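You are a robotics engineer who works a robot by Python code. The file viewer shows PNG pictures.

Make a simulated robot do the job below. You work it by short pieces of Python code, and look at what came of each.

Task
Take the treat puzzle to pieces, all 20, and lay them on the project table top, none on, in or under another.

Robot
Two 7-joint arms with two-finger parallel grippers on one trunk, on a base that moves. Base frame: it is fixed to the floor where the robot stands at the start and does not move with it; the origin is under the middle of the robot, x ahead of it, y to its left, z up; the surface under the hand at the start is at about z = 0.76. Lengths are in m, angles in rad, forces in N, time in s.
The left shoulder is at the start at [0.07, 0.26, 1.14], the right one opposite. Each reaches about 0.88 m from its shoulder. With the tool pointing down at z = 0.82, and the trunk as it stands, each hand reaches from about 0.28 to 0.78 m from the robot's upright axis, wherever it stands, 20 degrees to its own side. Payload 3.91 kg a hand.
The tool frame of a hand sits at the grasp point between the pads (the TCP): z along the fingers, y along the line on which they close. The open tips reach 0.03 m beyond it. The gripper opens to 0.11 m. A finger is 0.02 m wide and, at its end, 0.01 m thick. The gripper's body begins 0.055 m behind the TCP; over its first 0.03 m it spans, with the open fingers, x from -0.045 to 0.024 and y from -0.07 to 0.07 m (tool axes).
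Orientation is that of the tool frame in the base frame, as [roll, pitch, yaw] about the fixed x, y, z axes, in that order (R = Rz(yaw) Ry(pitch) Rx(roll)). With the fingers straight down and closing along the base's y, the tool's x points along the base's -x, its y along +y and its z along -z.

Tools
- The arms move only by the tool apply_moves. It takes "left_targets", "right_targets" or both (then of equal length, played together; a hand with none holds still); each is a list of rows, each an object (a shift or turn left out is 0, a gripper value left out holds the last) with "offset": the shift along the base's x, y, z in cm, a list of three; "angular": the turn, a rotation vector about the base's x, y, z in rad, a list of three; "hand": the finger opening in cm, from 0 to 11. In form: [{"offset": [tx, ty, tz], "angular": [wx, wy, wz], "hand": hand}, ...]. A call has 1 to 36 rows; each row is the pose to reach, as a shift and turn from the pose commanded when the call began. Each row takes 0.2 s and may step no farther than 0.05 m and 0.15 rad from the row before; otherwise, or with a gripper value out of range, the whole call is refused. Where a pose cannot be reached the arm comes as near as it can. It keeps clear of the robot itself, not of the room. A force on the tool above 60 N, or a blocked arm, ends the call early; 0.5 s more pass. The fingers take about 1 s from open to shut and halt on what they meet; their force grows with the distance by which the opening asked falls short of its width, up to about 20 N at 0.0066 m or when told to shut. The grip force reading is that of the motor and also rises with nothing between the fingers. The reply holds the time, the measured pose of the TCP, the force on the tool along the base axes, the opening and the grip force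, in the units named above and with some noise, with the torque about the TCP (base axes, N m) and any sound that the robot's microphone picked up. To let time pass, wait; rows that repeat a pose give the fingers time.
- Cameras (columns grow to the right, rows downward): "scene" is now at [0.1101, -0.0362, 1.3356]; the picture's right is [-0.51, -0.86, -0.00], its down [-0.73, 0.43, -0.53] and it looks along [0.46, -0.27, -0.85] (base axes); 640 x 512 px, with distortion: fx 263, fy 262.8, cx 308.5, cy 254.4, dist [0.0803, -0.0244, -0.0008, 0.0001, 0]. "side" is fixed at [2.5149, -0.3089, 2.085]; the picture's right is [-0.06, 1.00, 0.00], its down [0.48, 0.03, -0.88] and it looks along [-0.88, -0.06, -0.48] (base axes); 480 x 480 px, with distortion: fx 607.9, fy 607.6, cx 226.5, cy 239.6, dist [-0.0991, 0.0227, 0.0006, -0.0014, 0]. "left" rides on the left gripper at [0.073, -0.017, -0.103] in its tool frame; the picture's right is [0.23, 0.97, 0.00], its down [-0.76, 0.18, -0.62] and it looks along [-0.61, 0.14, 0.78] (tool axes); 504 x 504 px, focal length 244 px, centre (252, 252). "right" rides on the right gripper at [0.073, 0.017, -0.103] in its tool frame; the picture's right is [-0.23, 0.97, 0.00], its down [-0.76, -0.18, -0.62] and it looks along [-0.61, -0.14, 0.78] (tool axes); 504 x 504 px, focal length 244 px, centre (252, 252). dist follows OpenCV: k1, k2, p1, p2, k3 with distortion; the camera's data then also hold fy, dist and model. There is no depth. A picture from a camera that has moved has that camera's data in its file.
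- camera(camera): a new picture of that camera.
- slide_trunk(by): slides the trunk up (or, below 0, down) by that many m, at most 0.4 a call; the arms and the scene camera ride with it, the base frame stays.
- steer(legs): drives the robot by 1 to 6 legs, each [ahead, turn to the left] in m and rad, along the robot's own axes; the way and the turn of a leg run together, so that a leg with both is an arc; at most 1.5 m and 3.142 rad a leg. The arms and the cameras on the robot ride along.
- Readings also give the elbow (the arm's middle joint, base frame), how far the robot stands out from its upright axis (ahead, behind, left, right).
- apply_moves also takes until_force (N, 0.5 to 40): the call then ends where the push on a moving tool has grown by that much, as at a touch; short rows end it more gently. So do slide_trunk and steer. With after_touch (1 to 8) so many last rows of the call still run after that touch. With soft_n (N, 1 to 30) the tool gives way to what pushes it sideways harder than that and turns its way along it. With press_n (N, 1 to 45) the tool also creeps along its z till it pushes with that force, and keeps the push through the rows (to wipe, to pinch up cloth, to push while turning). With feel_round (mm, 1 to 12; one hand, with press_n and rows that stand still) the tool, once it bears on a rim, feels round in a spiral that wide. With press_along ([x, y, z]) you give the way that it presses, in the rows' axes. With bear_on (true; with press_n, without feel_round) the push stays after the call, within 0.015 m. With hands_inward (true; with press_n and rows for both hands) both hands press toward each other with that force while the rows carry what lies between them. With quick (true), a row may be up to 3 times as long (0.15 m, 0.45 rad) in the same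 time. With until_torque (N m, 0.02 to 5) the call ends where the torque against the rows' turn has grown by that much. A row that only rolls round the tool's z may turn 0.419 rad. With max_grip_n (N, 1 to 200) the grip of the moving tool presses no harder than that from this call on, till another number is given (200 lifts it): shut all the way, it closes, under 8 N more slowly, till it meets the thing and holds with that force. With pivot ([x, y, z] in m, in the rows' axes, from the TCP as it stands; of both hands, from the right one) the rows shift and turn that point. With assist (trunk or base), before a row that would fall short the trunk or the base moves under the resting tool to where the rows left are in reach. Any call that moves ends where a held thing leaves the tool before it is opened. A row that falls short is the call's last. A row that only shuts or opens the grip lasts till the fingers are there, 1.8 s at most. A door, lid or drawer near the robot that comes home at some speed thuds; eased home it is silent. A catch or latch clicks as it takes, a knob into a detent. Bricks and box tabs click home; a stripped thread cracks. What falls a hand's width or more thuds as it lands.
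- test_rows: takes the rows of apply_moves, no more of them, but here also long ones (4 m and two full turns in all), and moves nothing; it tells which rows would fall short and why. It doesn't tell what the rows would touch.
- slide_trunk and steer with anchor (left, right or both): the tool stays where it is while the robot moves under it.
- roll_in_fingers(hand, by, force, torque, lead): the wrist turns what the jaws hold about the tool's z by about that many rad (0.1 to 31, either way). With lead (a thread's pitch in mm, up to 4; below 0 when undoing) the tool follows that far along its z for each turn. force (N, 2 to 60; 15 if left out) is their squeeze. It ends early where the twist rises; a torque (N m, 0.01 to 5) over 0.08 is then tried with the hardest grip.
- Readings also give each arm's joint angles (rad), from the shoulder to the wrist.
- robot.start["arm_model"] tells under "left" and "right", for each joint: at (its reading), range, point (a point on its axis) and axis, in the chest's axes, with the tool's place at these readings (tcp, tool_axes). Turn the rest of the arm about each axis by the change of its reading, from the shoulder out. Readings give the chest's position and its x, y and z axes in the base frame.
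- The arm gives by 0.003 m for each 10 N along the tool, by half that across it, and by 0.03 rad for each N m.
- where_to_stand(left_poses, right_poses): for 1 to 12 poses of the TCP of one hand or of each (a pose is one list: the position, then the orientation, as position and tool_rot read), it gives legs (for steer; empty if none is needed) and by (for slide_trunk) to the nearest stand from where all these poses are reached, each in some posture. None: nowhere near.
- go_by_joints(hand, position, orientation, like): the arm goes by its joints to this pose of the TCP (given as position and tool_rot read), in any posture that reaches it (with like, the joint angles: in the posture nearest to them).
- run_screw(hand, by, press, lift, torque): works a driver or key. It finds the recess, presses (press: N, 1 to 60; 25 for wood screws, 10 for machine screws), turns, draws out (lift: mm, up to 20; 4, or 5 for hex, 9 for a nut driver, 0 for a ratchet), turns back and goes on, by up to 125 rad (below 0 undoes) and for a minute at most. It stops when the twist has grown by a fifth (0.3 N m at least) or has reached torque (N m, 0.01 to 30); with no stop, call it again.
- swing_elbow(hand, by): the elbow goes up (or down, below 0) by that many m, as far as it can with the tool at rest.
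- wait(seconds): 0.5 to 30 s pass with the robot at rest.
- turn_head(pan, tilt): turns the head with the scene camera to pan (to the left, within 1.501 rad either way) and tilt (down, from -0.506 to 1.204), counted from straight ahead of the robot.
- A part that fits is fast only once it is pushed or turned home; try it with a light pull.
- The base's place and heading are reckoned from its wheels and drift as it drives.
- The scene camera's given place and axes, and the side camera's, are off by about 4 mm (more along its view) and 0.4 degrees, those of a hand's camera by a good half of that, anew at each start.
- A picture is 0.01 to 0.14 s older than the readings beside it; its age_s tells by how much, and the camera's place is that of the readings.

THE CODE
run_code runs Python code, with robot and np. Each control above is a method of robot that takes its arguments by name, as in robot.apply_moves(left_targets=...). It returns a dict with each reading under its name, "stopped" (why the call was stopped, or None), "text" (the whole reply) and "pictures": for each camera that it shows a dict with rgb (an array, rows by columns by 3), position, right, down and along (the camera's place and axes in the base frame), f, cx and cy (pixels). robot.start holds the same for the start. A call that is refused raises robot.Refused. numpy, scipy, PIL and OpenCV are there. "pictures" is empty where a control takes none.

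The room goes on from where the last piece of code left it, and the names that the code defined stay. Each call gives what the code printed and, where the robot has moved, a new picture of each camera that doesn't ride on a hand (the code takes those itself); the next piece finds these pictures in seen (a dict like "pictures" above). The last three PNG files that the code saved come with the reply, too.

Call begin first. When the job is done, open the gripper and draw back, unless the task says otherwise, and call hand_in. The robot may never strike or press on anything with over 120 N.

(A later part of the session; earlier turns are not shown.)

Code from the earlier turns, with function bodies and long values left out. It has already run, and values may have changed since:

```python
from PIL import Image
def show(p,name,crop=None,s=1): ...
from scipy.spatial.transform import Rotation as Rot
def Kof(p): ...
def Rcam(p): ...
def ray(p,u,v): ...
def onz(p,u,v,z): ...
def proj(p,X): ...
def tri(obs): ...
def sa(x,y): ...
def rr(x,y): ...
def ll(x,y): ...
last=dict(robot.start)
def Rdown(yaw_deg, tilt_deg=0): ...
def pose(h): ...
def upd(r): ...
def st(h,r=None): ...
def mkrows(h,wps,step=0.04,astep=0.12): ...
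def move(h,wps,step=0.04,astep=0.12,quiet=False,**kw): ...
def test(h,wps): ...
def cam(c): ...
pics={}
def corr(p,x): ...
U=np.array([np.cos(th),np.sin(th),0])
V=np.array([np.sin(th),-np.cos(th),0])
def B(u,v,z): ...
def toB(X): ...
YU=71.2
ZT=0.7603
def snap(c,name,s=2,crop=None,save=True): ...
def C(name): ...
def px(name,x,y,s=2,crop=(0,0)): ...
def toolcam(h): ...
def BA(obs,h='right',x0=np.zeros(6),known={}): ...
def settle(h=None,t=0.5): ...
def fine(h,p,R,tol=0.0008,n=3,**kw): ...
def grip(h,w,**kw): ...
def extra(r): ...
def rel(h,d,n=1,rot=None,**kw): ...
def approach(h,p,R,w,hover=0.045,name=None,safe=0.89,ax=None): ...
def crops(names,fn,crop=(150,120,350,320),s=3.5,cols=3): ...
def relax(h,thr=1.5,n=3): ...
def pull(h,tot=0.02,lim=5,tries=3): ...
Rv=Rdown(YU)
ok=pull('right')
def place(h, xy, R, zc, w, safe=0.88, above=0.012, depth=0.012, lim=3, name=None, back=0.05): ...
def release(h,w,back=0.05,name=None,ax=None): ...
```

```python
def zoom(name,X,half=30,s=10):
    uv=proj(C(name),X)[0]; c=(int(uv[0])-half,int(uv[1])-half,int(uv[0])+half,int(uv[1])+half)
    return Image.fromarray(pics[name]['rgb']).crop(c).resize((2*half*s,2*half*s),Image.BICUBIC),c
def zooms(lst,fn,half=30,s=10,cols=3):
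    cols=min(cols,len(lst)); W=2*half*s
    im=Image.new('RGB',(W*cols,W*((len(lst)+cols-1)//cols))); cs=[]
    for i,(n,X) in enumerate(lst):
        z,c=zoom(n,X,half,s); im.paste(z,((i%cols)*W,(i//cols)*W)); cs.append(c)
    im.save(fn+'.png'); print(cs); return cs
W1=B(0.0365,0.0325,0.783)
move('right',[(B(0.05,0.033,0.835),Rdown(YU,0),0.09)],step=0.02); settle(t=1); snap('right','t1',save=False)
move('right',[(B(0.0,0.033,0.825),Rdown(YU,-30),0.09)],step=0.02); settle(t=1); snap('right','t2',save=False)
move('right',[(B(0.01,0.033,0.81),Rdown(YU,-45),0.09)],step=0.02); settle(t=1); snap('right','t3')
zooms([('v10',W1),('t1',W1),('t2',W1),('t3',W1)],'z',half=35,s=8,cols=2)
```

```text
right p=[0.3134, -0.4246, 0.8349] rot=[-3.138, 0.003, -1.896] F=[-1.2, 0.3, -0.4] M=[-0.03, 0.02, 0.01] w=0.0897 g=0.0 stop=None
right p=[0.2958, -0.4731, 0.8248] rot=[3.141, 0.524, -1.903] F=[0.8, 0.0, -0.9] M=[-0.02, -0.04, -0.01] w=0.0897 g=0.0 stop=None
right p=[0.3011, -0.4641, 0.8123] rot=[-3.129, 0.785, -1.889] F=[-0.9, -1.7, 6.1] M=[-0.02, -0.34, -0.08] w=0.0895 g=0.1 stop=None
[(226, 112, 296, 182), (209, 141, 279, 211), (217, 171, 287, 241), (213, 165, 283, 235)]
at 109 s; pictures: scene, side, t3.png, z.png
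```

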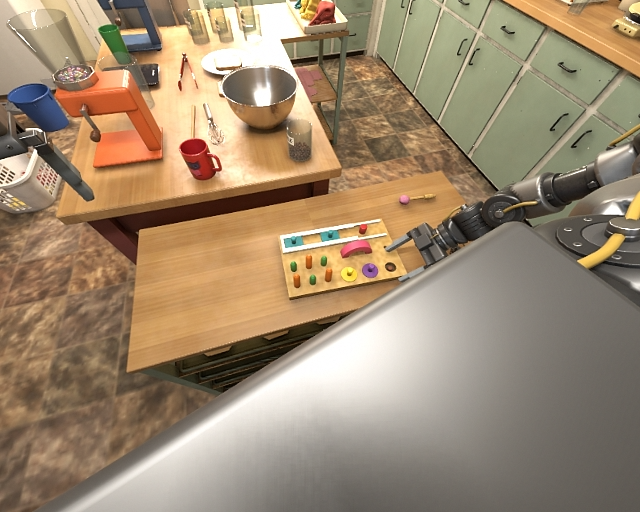

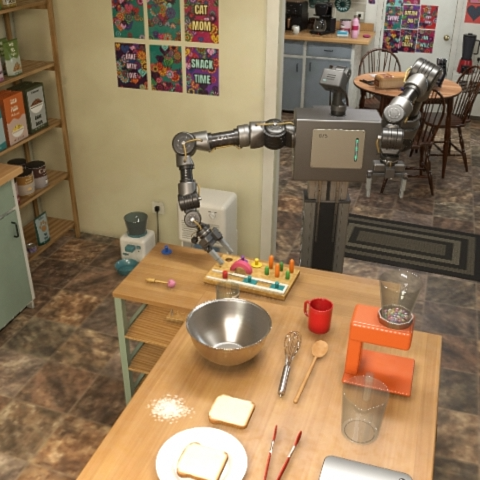

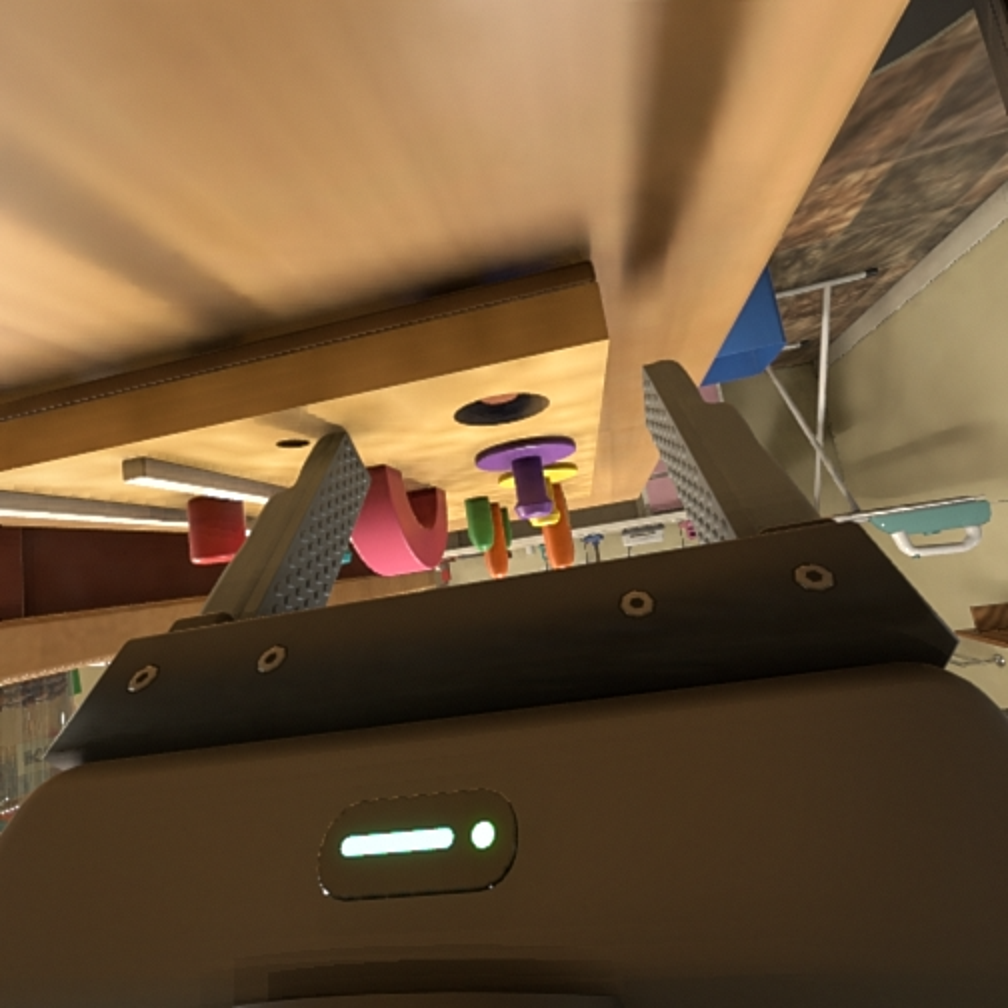

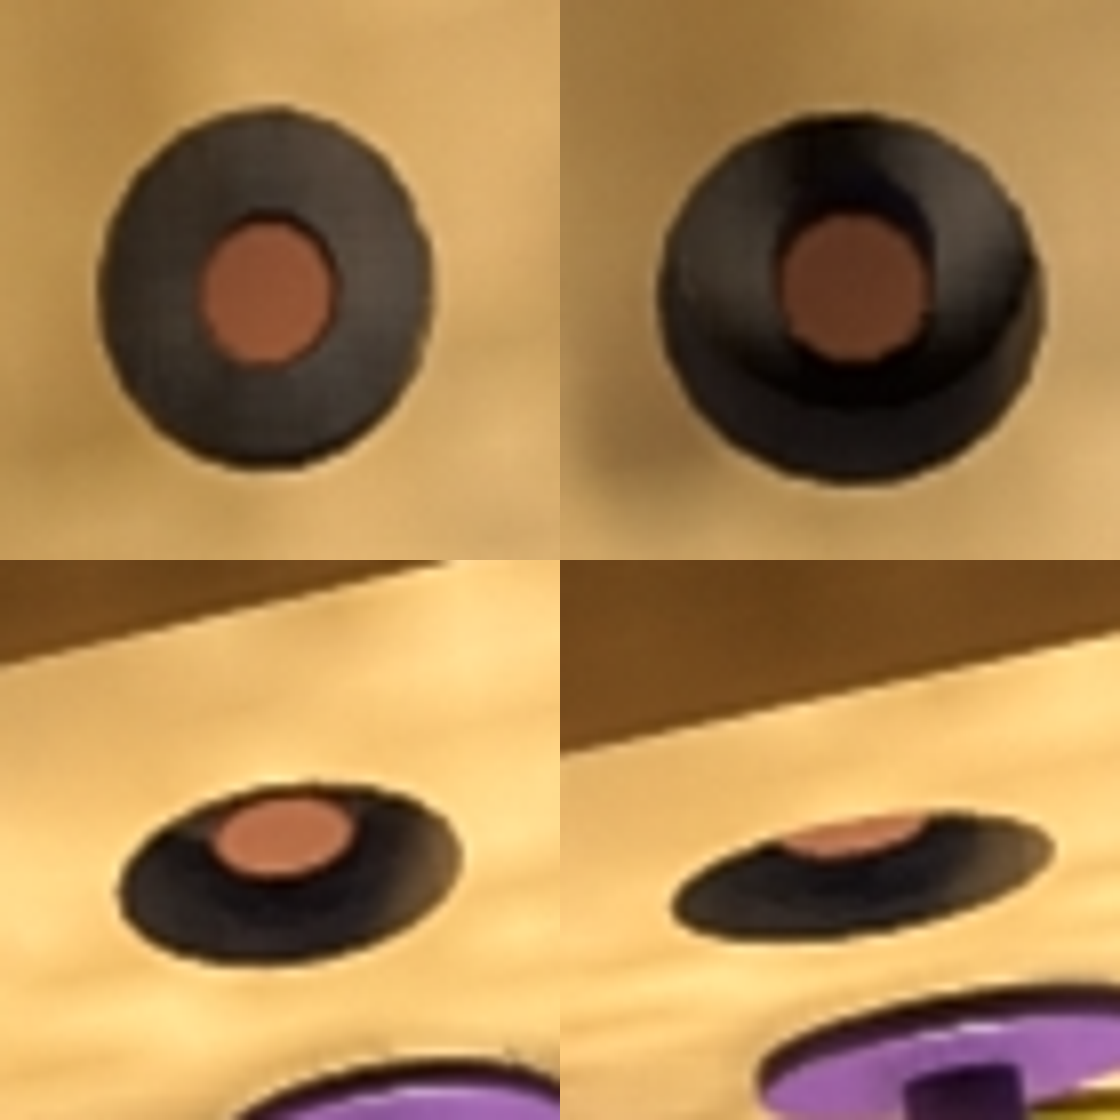

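```python
rel('right',[0,0,0.05],n=3)
def take(h,p,R,w,name,lim=5,tot=0.02,hover=0.045,safe=0.885):
    approach(h,p,R,w,name=name,hover=hover,safe=safe)
    grip(h,0.0); relax(h); snap(h,name+'_g',save=False)
    zg=pose(h)[0][2]
    ok=pull(h,tot,lim); settle(h); snap(h,name+'_p',save=False)
    print(name,'pulled',ok,'zg',zg)
    return ok,zg
ok,zg=take('right',B(0.0987,0.0327,0.825),Rv,0.036,'p')
if ok and last['right_grip_width']>0.01:
    place('right',B(-0.25,0.11,0),Rv,zg-0.0217,0.036,name='p')
    crops(['p_o','p_g','p_p','p_d','p_r','p_b'],'c',s=2.5)
else: crops(['p_o','p_g','p_p'],'c',s=2.5)
```

```text
rel right p=[0.3022, -0.463, 0.8615] rot=[3.141, 0.782, -1.895] F=[0.0, -0.3, 0.8] M=[-0.04, -0.01, 0.0] w=0.0896 g=0.0 stop=None
  fine err mm [0.6 0.3 0.4]
  fine err mm [-0.3  0.5  0.3]
  grip right p=[0.3286, -0.3787, 0.8252] rot=[-3.14, 0.003, -1.899] F=[0.1, 1.0, 0.7] M=[0.02, 0.02, -0.02] w=0.0159 g=20.6 stop=None
  relax right p=[0.3286, -0.3787, 0.8252] rot=[-3.14, 0.003, -1.899] F=[0.3, -0.1, 0.6] M=[-0.01, -0.02, -0.01] w=0.0158 g=19.9 stop=None
  rel right p=[0.3276, -0.378, 0.8448] rot=[-3.14, 0.003, -1.899] F=[-0.5, -0.4, 0.8] M=[-0.01, -0.02, 0.01] w=0.0158 g=19.6 stop=None
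  wait right p=[0.3276, -0.378, 0.8446] rot=[-3.14, 0.003, -1.899] F=[0.5, -1.4, -1.2] M=[0.04, -0.03, 0.03] w=0.0158 g=20.1 stop=None
p pulled True zg 0.8252
right p=[0.291, -0.7331, 0.8038] rot=[3.138, -0.002, -1.9] F=[-0.5, 0.0, 1.3] M=[0.04, 0.0, -0.02] w=0.0158 g=19.7 stop=stopped in row 10 (right hand): the force on the tool changed by as much as was asked; the commanded pose now lies on the row's line, as far along as the tool got
  wait right p=[0.291, -0.733, 0.8038] rot=[3.139, -0.004, -1.9] F=[0.4, 0.2, 0.9] M=[0.0, -0.02, 0.0] w=0.0158 g=20.3 stop=None
  touch z 0.8038 expected 0.8035
  grip right p=[0.2911, -0.7332, 0.8035] rot=[3.138, -0.004, -1.9] F=[0.2, 0.5, -0.3] M=[-0.01, -0.01, 0.04] w=0.0228 g=0.1 stop=None
  grip right p=[0.2912, -0.7335, 0.8042] rot=[3.138, -0.004, -1.9] F=[-0.6, -1.1, -0.5] M=[-0.03, 0.04, -0.01] w=0.036 g=0.1 stop=None
  rel right p=[0.291, -0.7332, 0.8543] rot=[3.139, -0.004, -1.9] F=[-0.2, 0.8, -1.1] M=[0.01, -0.02, 0.0] w=0.036 g=0.0 stop=None
at 135 s; pictures: scene, side, c.png
```

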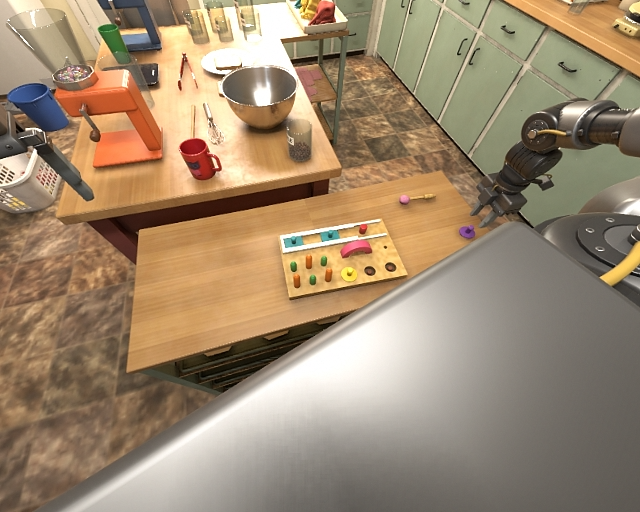

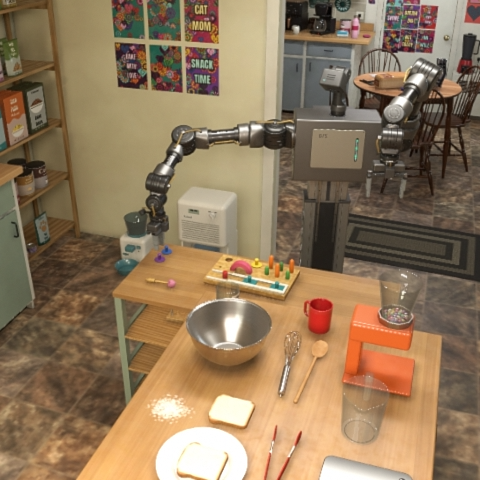

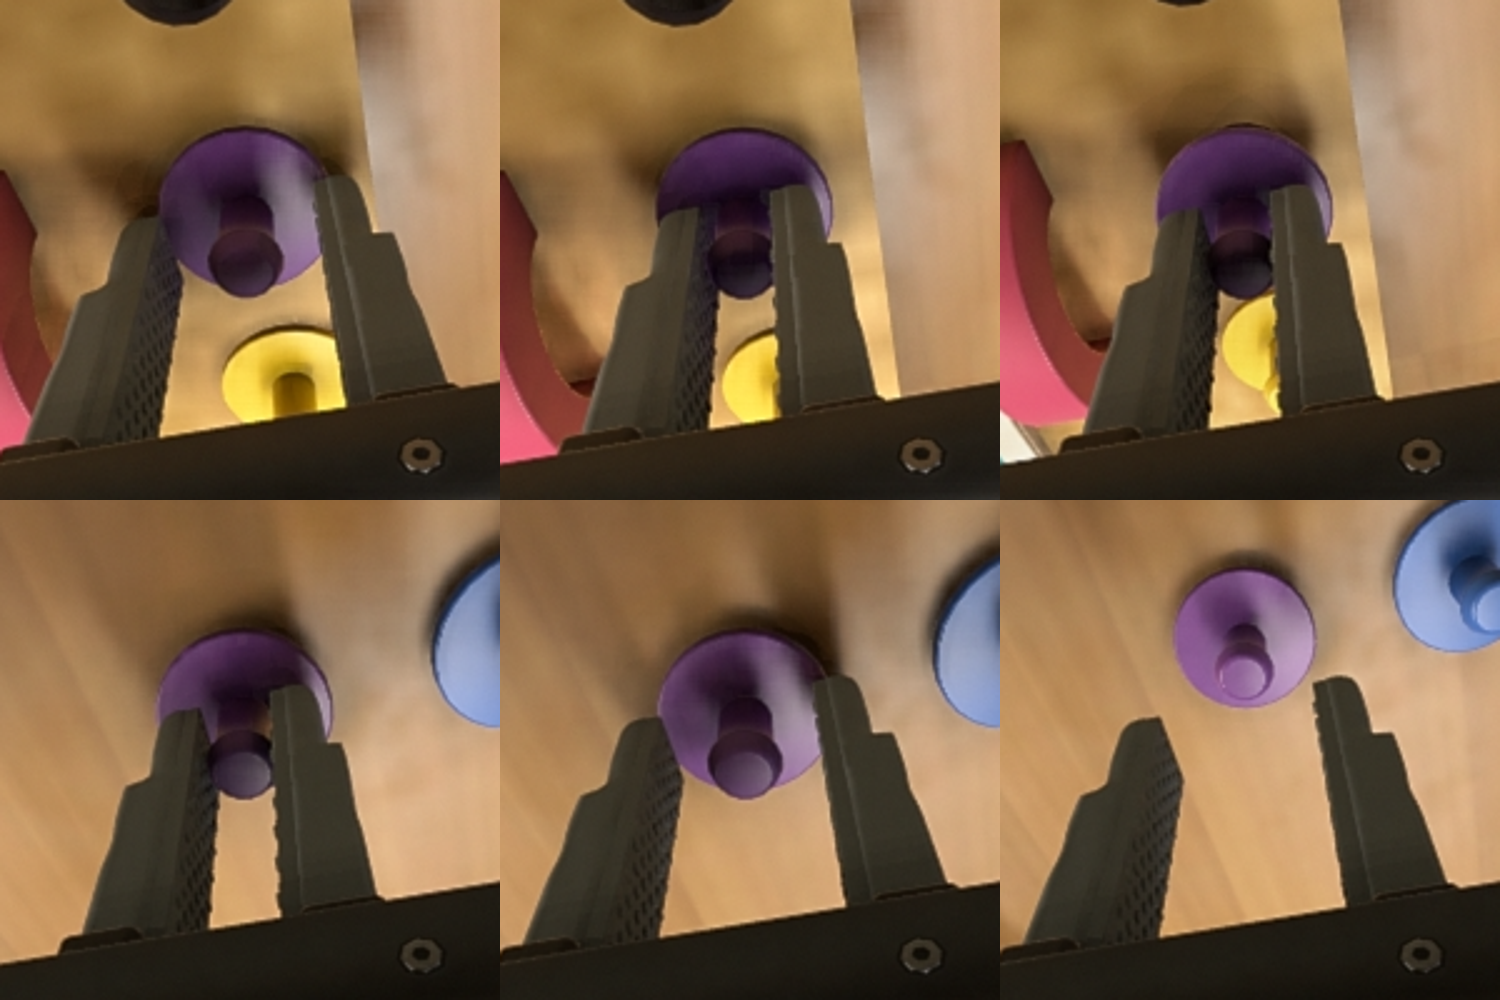

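```python
ok,zg=take('right',B(0.1605,0.0328,0.825),Rv,0.036,'y')
if ok and last['right_grip_width']>0.01:
    place('right',B(-0.245,0.18,0),Rv,zg-0.0217,0.036,name='y')
    crops(['y_o','y_g','y_p','y_d','y_r','y_b'],'c',s=2)
    move('right',[(B(-0.2,0.15,0.89),Rv),(B(0.15,0.05,0.89),Rdown(YU,5),0.1)],step=0.035); settle(t=1); snap('right','v11')
else: crops(['y_o','y_g','y_p'],'c',s=2.5)
```

```text
fine err mm [-0.6  0.4 -0.5]
  fine err mm [ 0.2 -0.4 -0.7]
  grip right p=[0.3499, -0.321, 0.8254] rot=[3.141, 0.002, -1.901] F=[0.1, 0.4, -0.8] M=[-0.02, 0.02, -0.02] w=0.016 g=19.8 stop=None
  relax right p=[0.3499, -0.321, 0.8254] rot=[3.141, 0.002, -1.901] F=[-0.4, 0.0, -0.9] M=[-0.02, 0.01, 0.03] w=0.0159 g=20.5 stop=None
  rel right p=[0.3495, -0.3209, 0.8451] rot=[-3.14, 0.002, -1.899] F=[-1.0, 0.1, -0.5] M=[0.0, 0.02, 0.02] w=0.0159 g=19.8 stop=None
  wait right p=[0.3494, -0.321, 0.8448] rot=[-3.141, 0.001, -1.902] F=[0.5, 0.2, 0.1] M=[-0.03, 0.0, 0.02] w=0.0159 g=19.6 stop=None
y pulled True zg 0.8254
right p=[0.3572, -0.7532, 0.8014] rot=[-3.141, 0.005, -1.898] F=[0.4, 0.2, -1.2] M=[0.0, -0.02, 0.02] w=0.0159 g=20.2 stop=stopped in row 10 (right hand): the force on the tool changed by as much as was asked; the commanded pose now lies on the row's line, as far along as the tool got
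  wait right p=[0.3572, -0.7532, 0.8014] rot=[-3.141, 0.005, -1.898] F=[-0.3, -0.7, 0.3] M=[0.01, 0.0, -0.01] w=0.0159 g=20.3 stop=None
  touch z 0.8014 expected 0.8037
  grip right p=[0.3573, -0.7534, 0.801] rot=[-3.141, 0.005, -1.898] F=[0.5, 0.2, 0.3] M=[0.0, 0.02, 0.02] w=0.0229 g=0.0 stop=None
  grip right p=[0.3573, -0.7537, 0.8034] rot=[3.141, 0.007, -1.898] F=[0.3, 0.6, 0.2] M=[0.02, -0.02, -0.02] w=0.0358 g=0.0 stop=None
  rel right p=[0.358, -0.7511, 0.8538] rot=[-3.141, 0.005, -1.898] F=[0.3, 0.4, 0.0] M=[-0.01, 0.01, -0.03] w=0.0358 g=0.1 stop=None
right p=[0.3616, -0.3357, 0.8909] rot=[-3.137, -0.096, -1.9] F=[-0.5, -1.3, -0.3] M=[0.0, -0.03, 0.0] w=0.0996 g=0.1 stop=None
at 166 s; pictures: scene, side, c.png, v11.png
```

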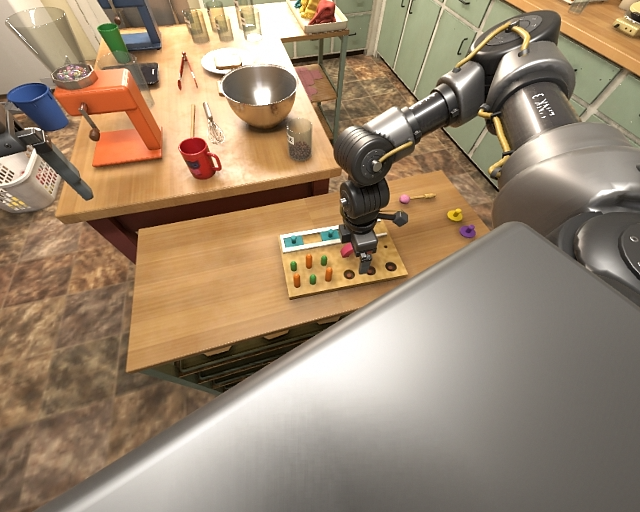

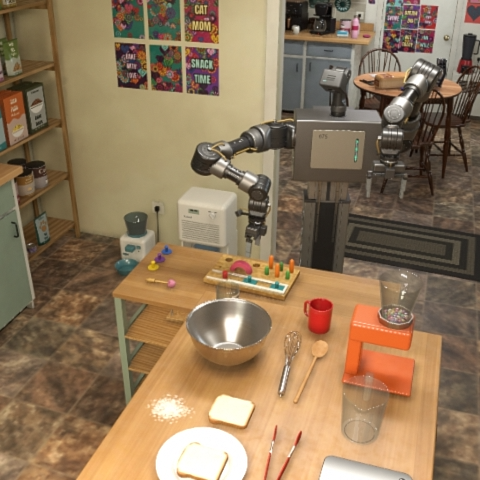

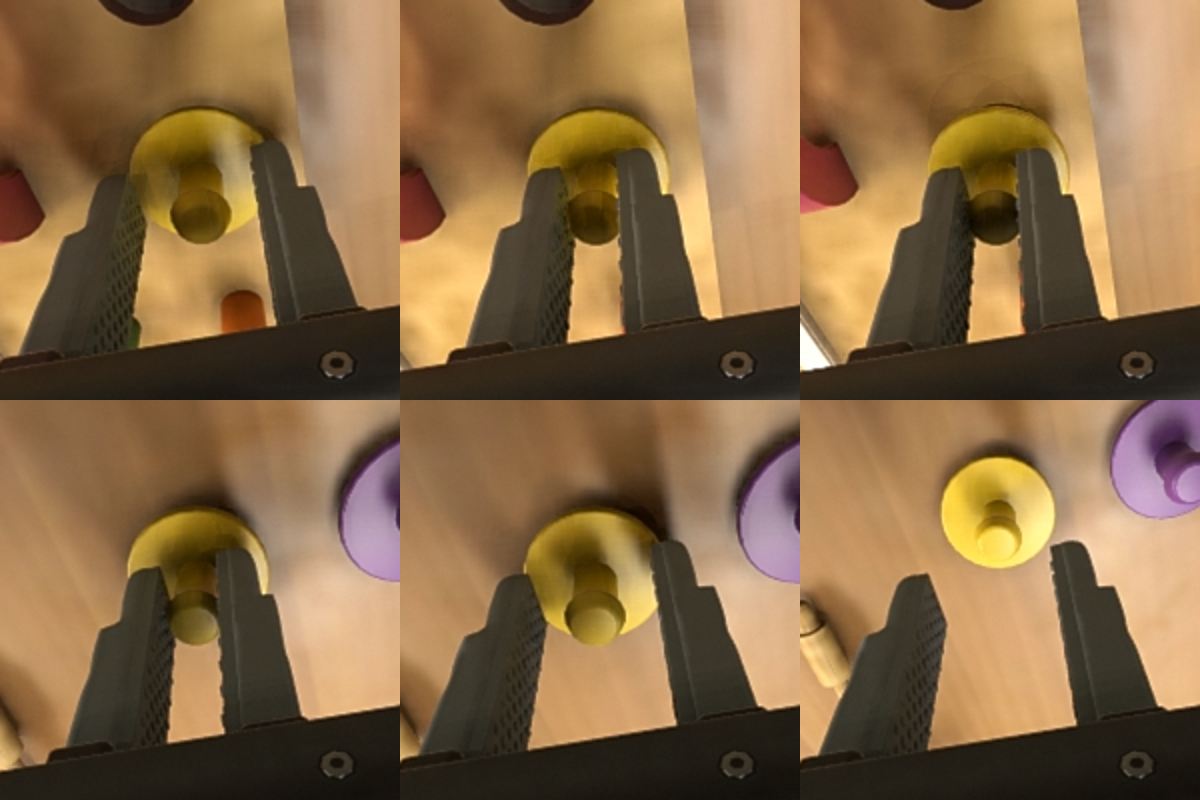

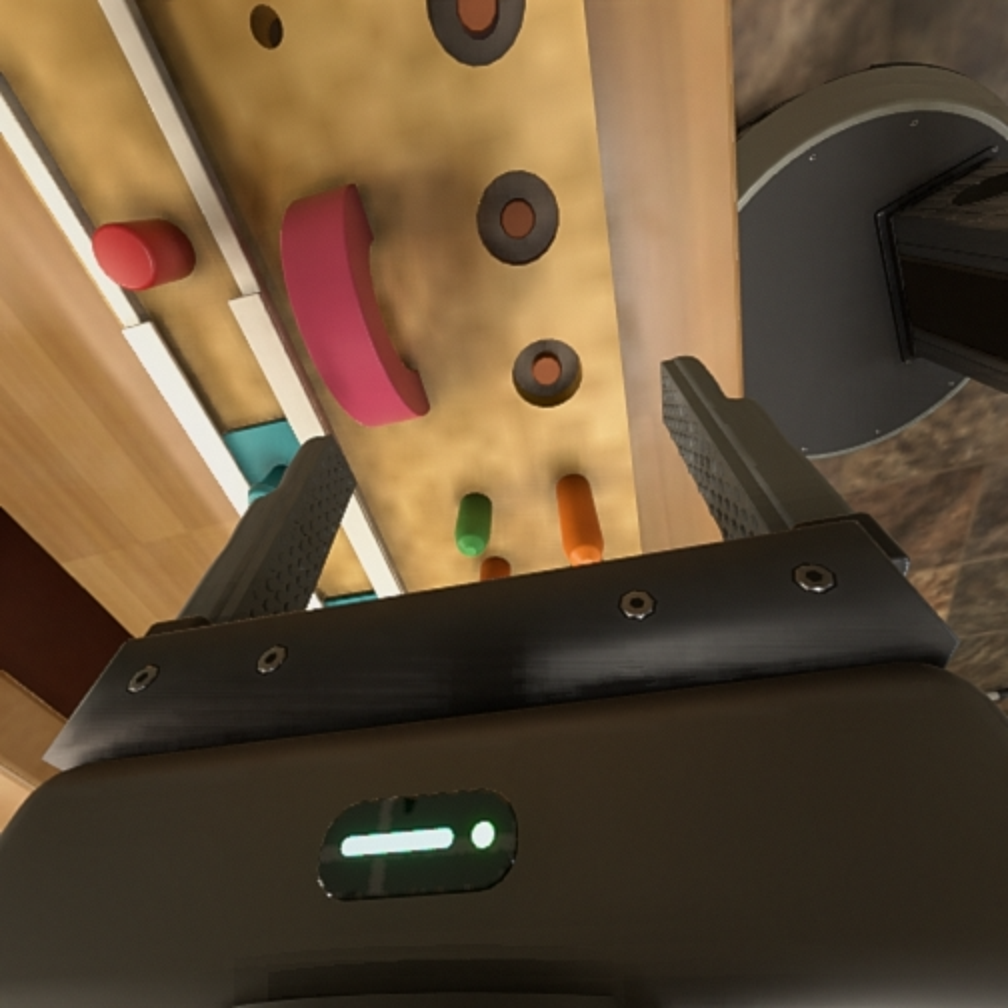

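```python
ok,zg=take('right',B(0.120,0.101,0.840),Rv,0.044,'a',lim=6,tot=0.022,safe=0.89)
crops(['a_h','a_o','a_g','a_p'],'c',crop=(125,90,375,340),s=2.4,cols=2)
show(cam('side'),'s',(200,230,310,305),9)
```

```text
fine err mm [-0.2 -0.4 -0.3]
  fine err mm [ 0.8 -1.5  0.7]
  grip right p=[0.3994, -0.382, 0.8405] rot=[3.137, 0.0, -1.904] F=[-1.2, 1.4, 0.1] M=[0.08, 0.13, 0.04] w=0.0234 g=20.2 stop=None
  relax right p=[0.3992, -0.382, 0.8404] rot=[3.139, 0.0, -1.904] F=[-0.5, 0.4, 0.7] M=[0.02, 0.04, 0.03] w=0.0234 g=20.1 stop=None
  rel right p=[0.3986, -0.3823, 0.8623] rot=[-3.14, -0.002, -1.905] F=[-0.3, -0.4, -0.7] M=[-0.02, -0.01, 0.03] w=0.0234 g=19.4 stop=None
  wait right p=[0.3987, -0.3823, 0.8622] rot=[-3.14, -0.002, -1.905] F=[0.3, -0.5, -0.6] M=[0.0, -0.01, 0.02] w=0.0234 g=20.1 stop=None
a pulled True zg 0.8404
at 181 s; pictures: scene, side, c.png, s.png
```

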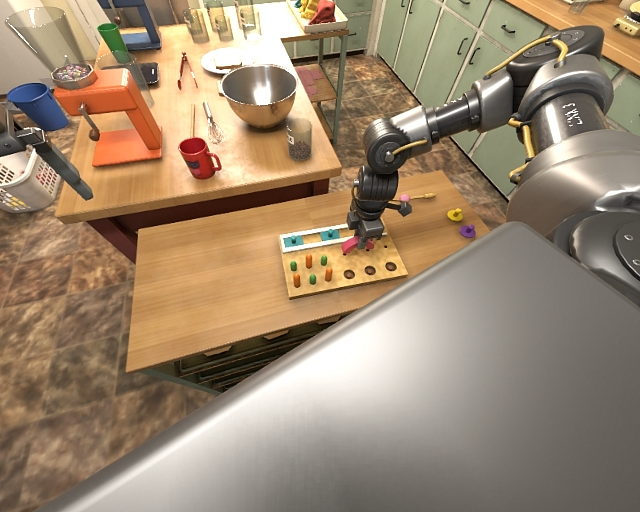

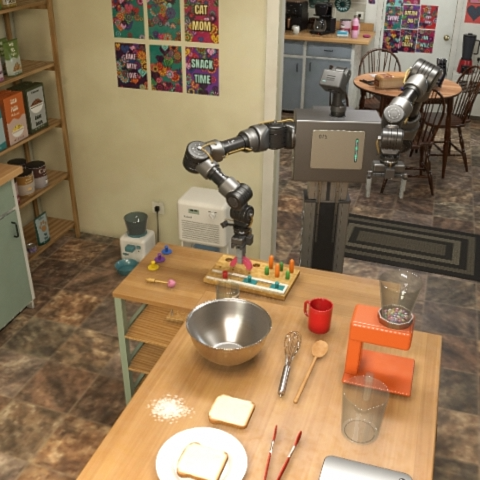

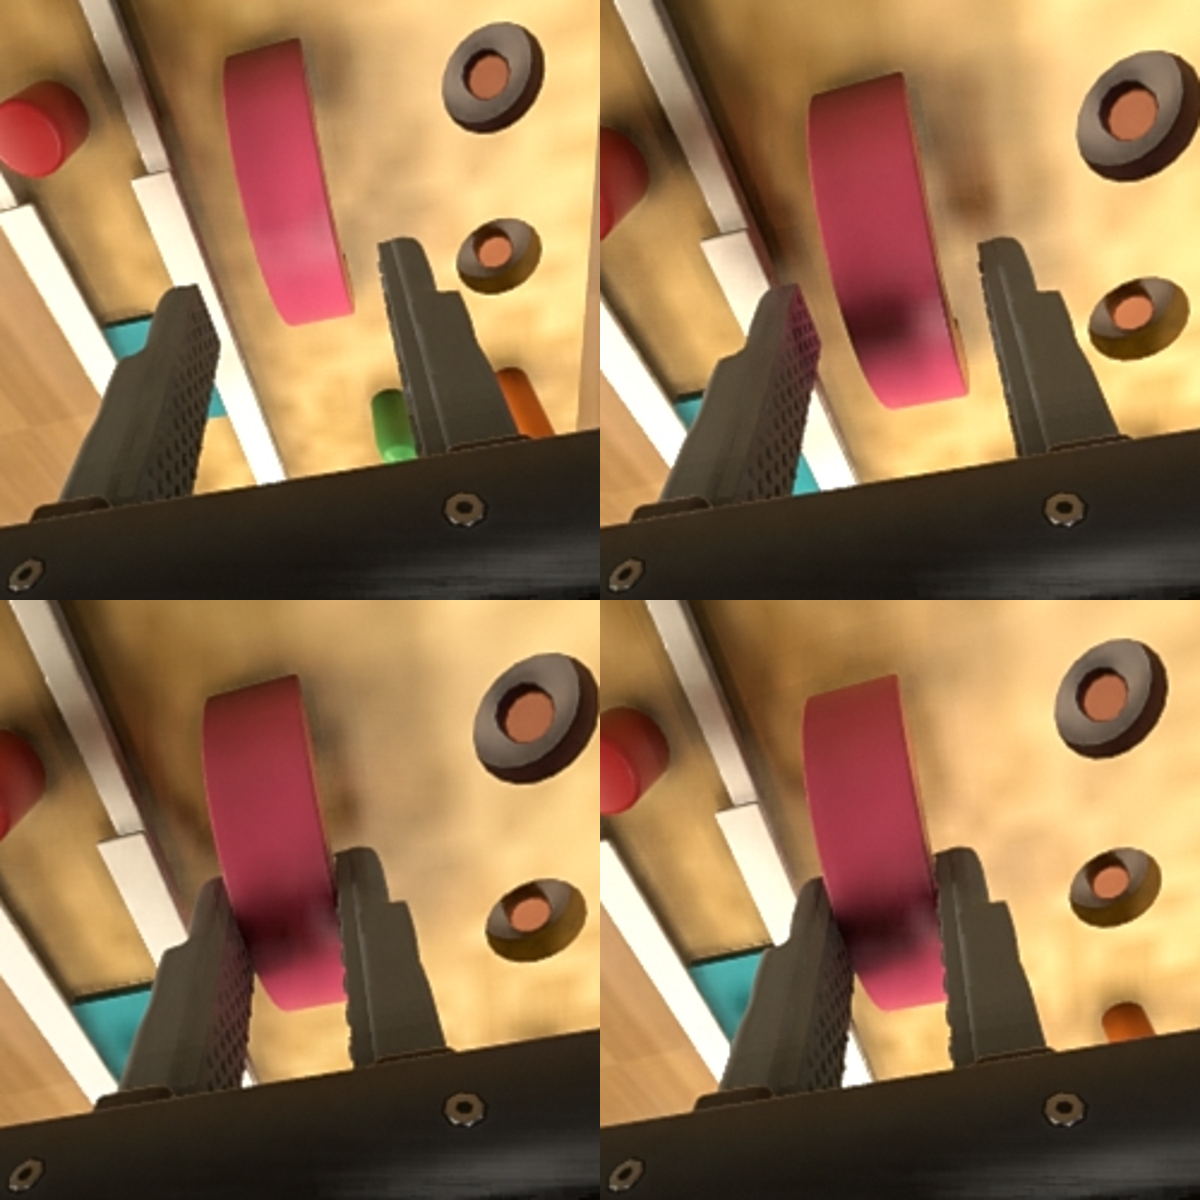

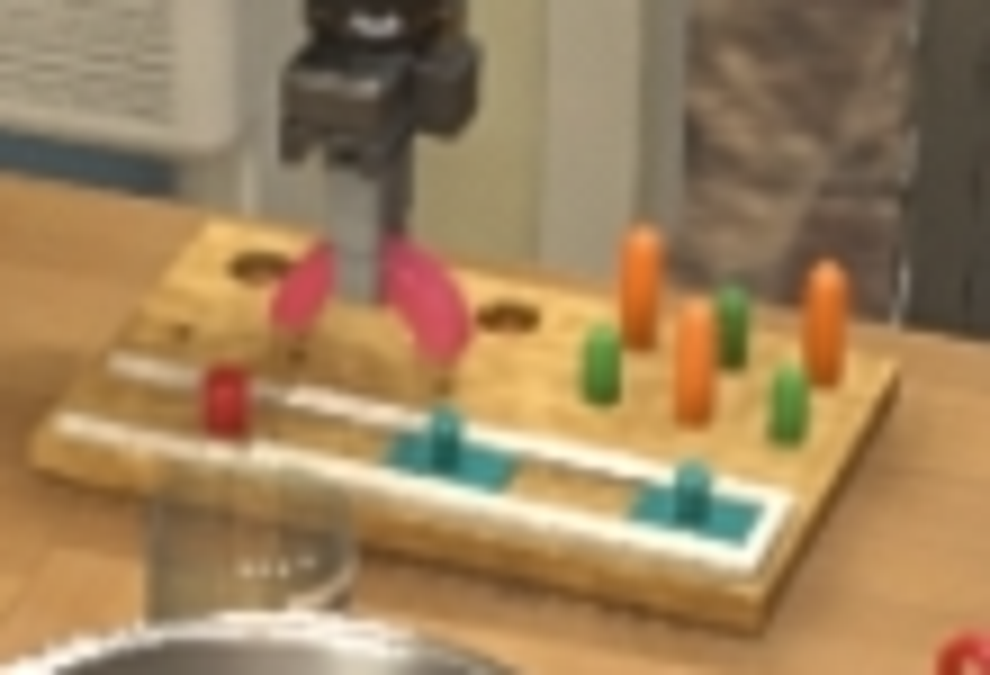

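```python
rel('right',[0,0,0.045],n=3)
def RU(a): return Rot.from_rotvec(U*np.radians(a)).as_matrix()
def RV(a): return Rot.from_rotvec(V*np.radians(a)).as_matrix()
for a,v in ((-50,0.10),(50,0.04)):
    Ra=RU(a)@Rv
    pin=B(-0.12,v,ZT+0.005)
    print(a,test('right',[(B(-0.12,0.08,0.91),Rv),(pin-Ra[:,2]*0.068+[0,0,0.06],Ra),(pin-Ra[:,2]*0.068,Ra)]))
move('right',[(B(-0.10,0.10,0.91),Rv)],step=0.025); settle()
show(cam('side'),'s',(160,205,250,275),11)
show(cam('scene'),'a',(330,190,450,290),8)
```

```text
rel right p=[0.3991, -0.3821, 0.908] rot=[3.141, 0.0, -1.905] F=[0.7, 0.3, 0.8] M=[0.01, 0.02, 0.0] w=0.0234 g=20.0 stop=None
-50 every row is in reach
50 right hand would fall short: row 6, 7 (row 6: joint 3, 5 at its end (1 is at the shoulder); short by 0.005 m and 0.122 rad; the last pose is in reach with the trunk moved by -0.05 m; with assist the robot looks for a place from which the rows are in reach)
right p=[0.3275, -0.5881, 0.9096] rot=[-3.136, 0.002, -1.897] F=[-0.1, -0.4, -0.6] M=[0.03, -0.04, -0.04] w=0.0234 g=20.0 stop=None
at 185 s; pictures: scene, side, s.png, a.png
```

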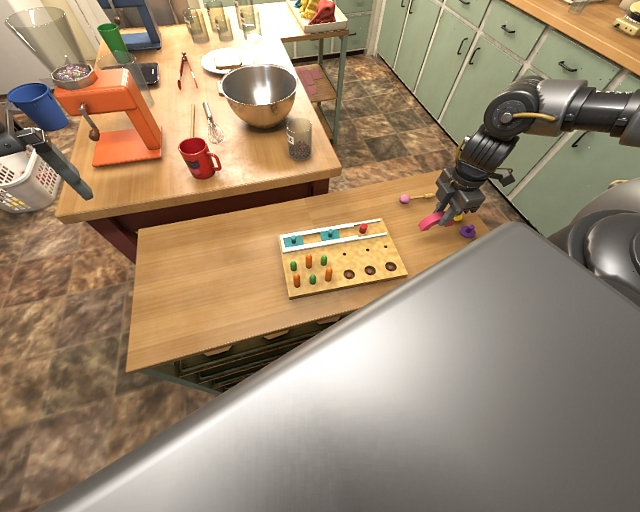

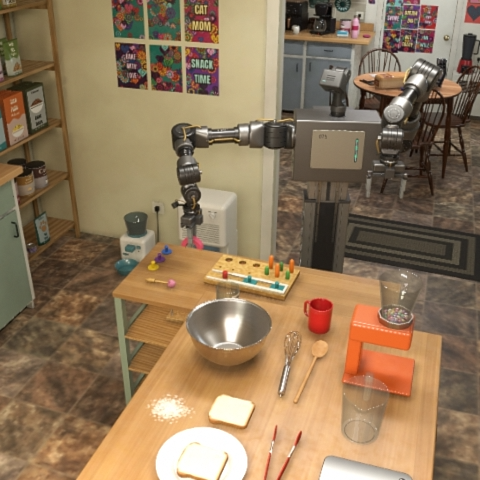

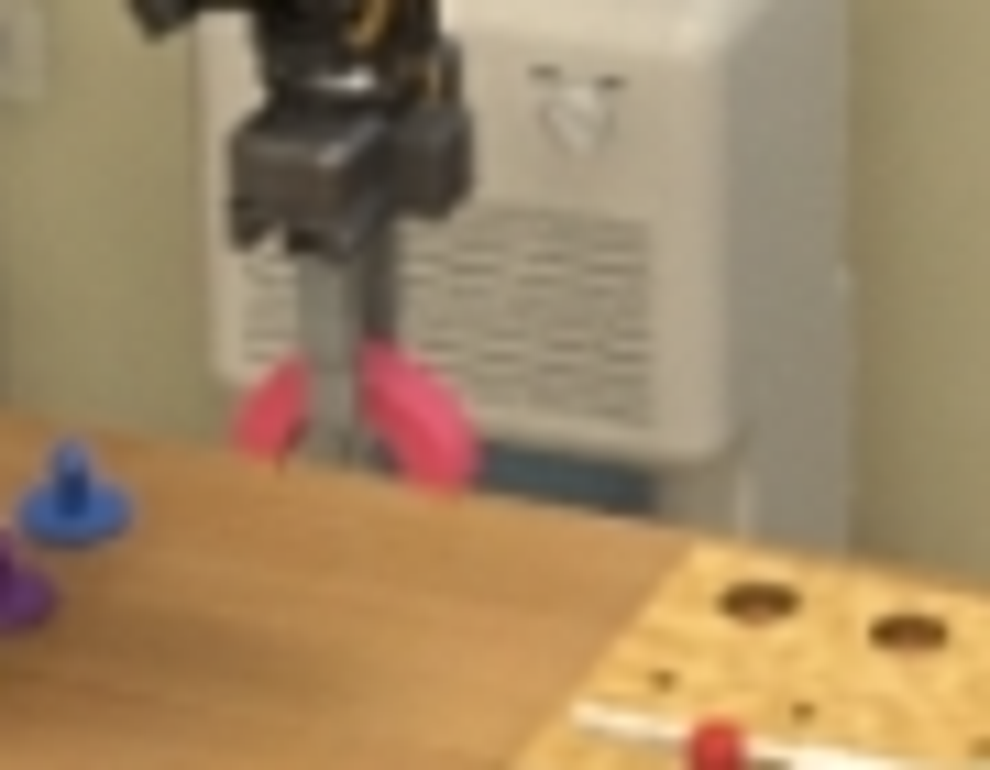

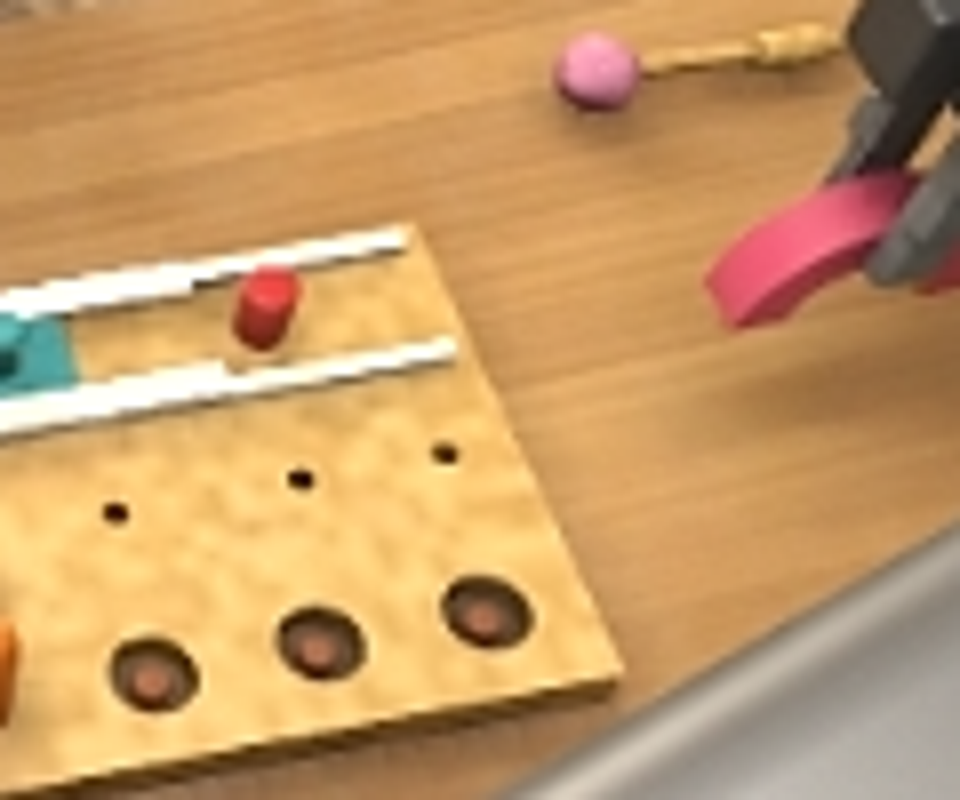

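```python
Ra=RU(-55)@Rv
pin=B(-0.125,0.10,ZT+0.005); pa=pin-Ra[:,2]*0.068
print(test('right',[(pa+[0,0,0.06],Ra),(pa-[0,0,0.01],Ra),(pa-V*0.05,Ra)]))
move('right',[(pa+[0,0,0.08],Ra),(pa+[0,0,0.02],Ra)],step=0.02,astep=0.1); settle()
r=move('right',[(pa-[0,0,0.015],Ra)],step=0.0015,until_force=3); settle('right'); print(pa)
snap('right','a_d')
show(cam('side'),'s',(130,205,230,295),10)
```

```text
every row is in reach
right p=[0.268, -0.5951, 0.8256] rot=[-2.184, 0.001, -1.892] F=[-0.4, 0.5, -0.5] M=[0.01, 0.02, 0.03] w=0.0234 g=20.2 stop=None
right p=[0.2679, -0.5943, 0.8017] rot=[-2.183, 0.001, -1.901] F=[0.7, 0.5, 0.8] M=[0.04, -0.07, 0.0] w=0.0234 g=19.8 stop=stopped in row 18 (right hand): the force on the tool changed by as much as was asked; the commanded pose now lies on the row's line, as far along as the tool got
  wait right p=[0.2674, -0.5941, 0.8017] rot=[-2.183, 0.003, -1.902] F=[-0.1, -0.7, 1.0] M=[-0.03, -0.04, -0.06] w=0.0234 g=20.0 stop=None
[ 0.2677 -0.5946  0.8043]
at 196 s; pictures: scene, side, a_d.png, s.png
```

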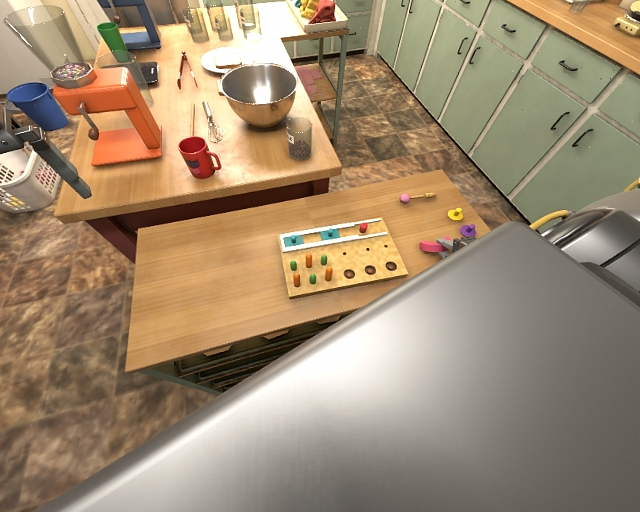

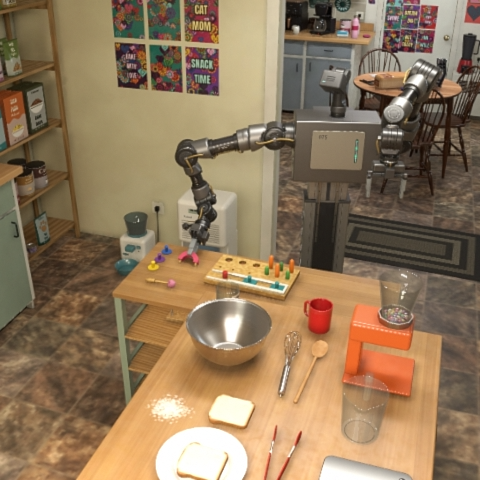

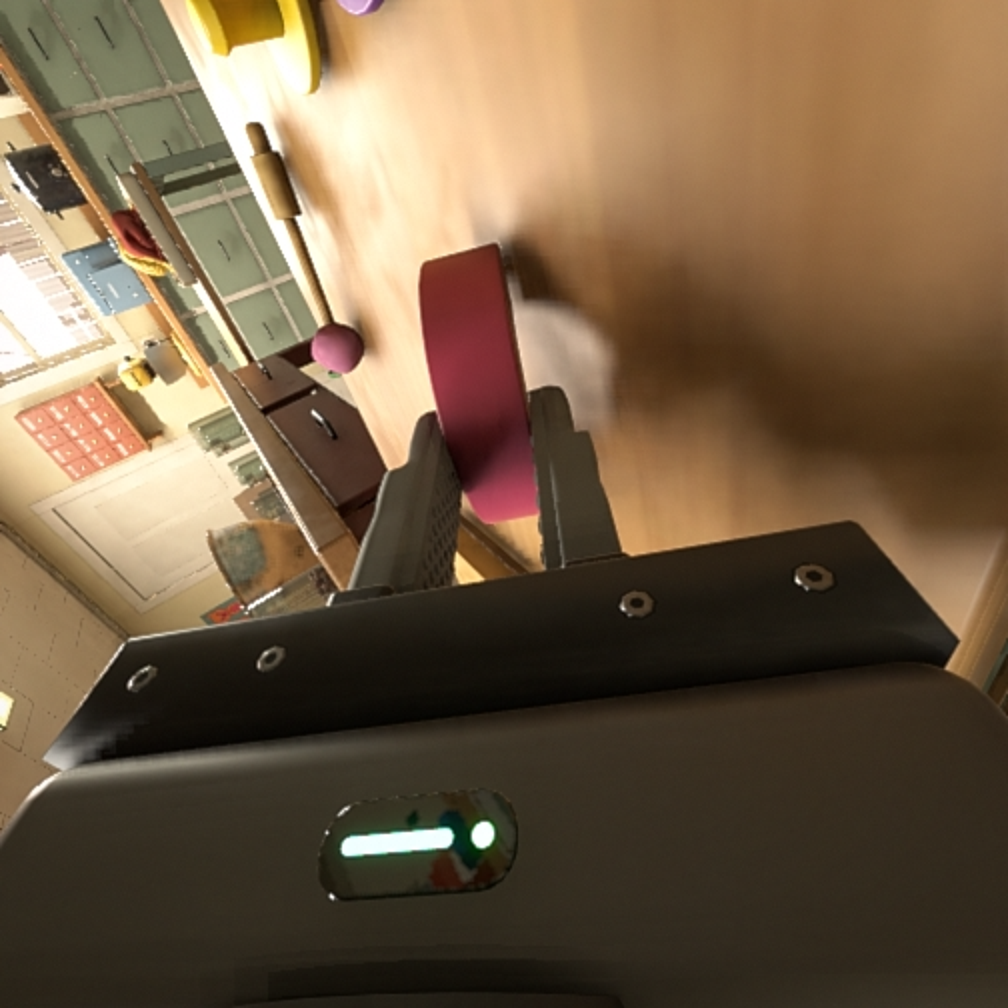

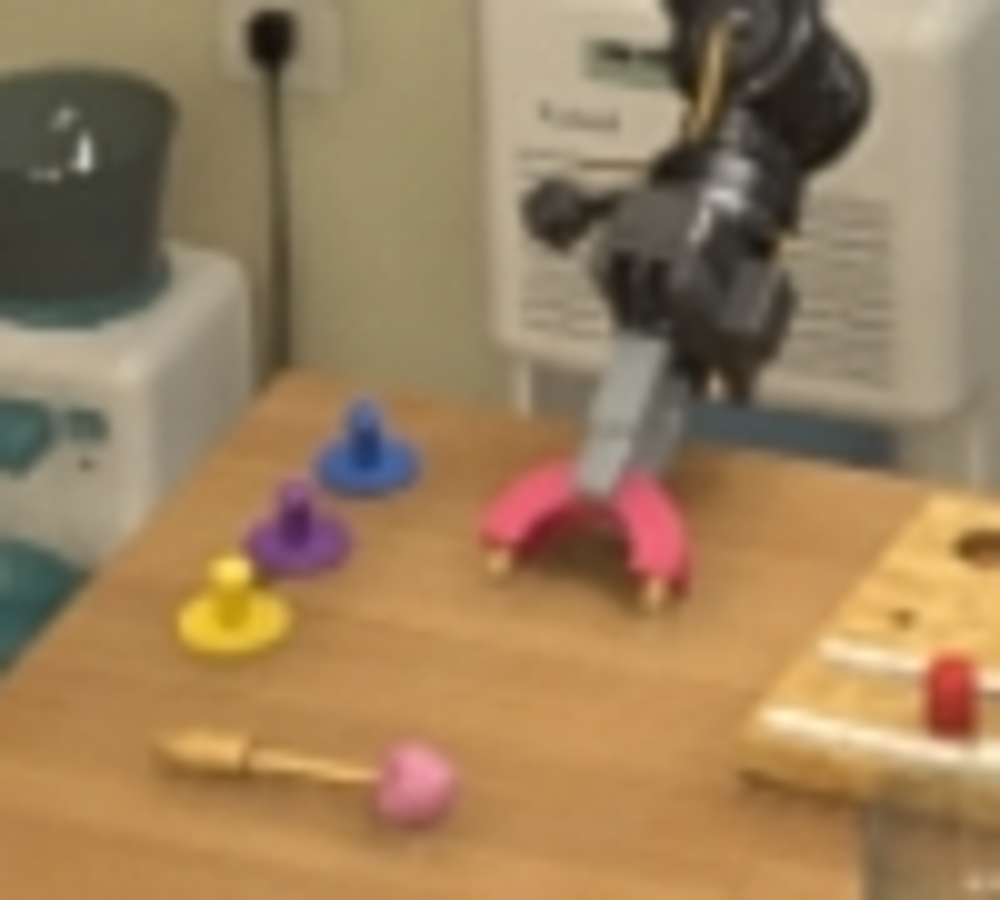

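```python
grip('right',0.033); settle('right')
rel('right',-V*0.02+[0,0,0.003],n=8,until_force=4); settle(); snap('right','a_1',save=False)
rel('right',-V*0.025+[0,0,0.008],n=8,until_force=4); settle(); snap('right','a_2',save=False)
crops(['a_1','a_2'],'c',crop=(100,70,400,340),s=2.2)
show(cam('side'),'s',(130,205,230,295),8)
```

```text
grip right p=[0.2679, -0.5953, 0.8019] rot=[-2.183, 0.003, -1.902] F=[0.4, 0.8, 0.5] M=[-0.04, 0.02, -0.03] w=0.0335 g=0.0 stop=None
  wait right p=[0.268, -0.5953, 0.8021] rot=[-2.183, 0.003, -1.902] F=[0.0, 0.4, 0.9] M=[0.0, -0.03, -0.06] w=0.0335 g=0.0 stop=None
  rel right p=[0.2492, -0.589, 0.8051] rot=[-2.183, 0.001, -1.902] F=[0.1, 0.0, -1.0] M=[0.02, 0.01, 0.01] w=0.0335 g=0.1 stop=None
  rel right p=[0.2254, -0.5806, 0.814] rot=[-2.183, 0.003, -1.902] F=[0.1, 0.2, 0.4] M=[-0.03, 0.02, -0.01] w=0.0335 g=0.1 stop=None
at 202 s; pictures: scene, side, c.png, s.png
```

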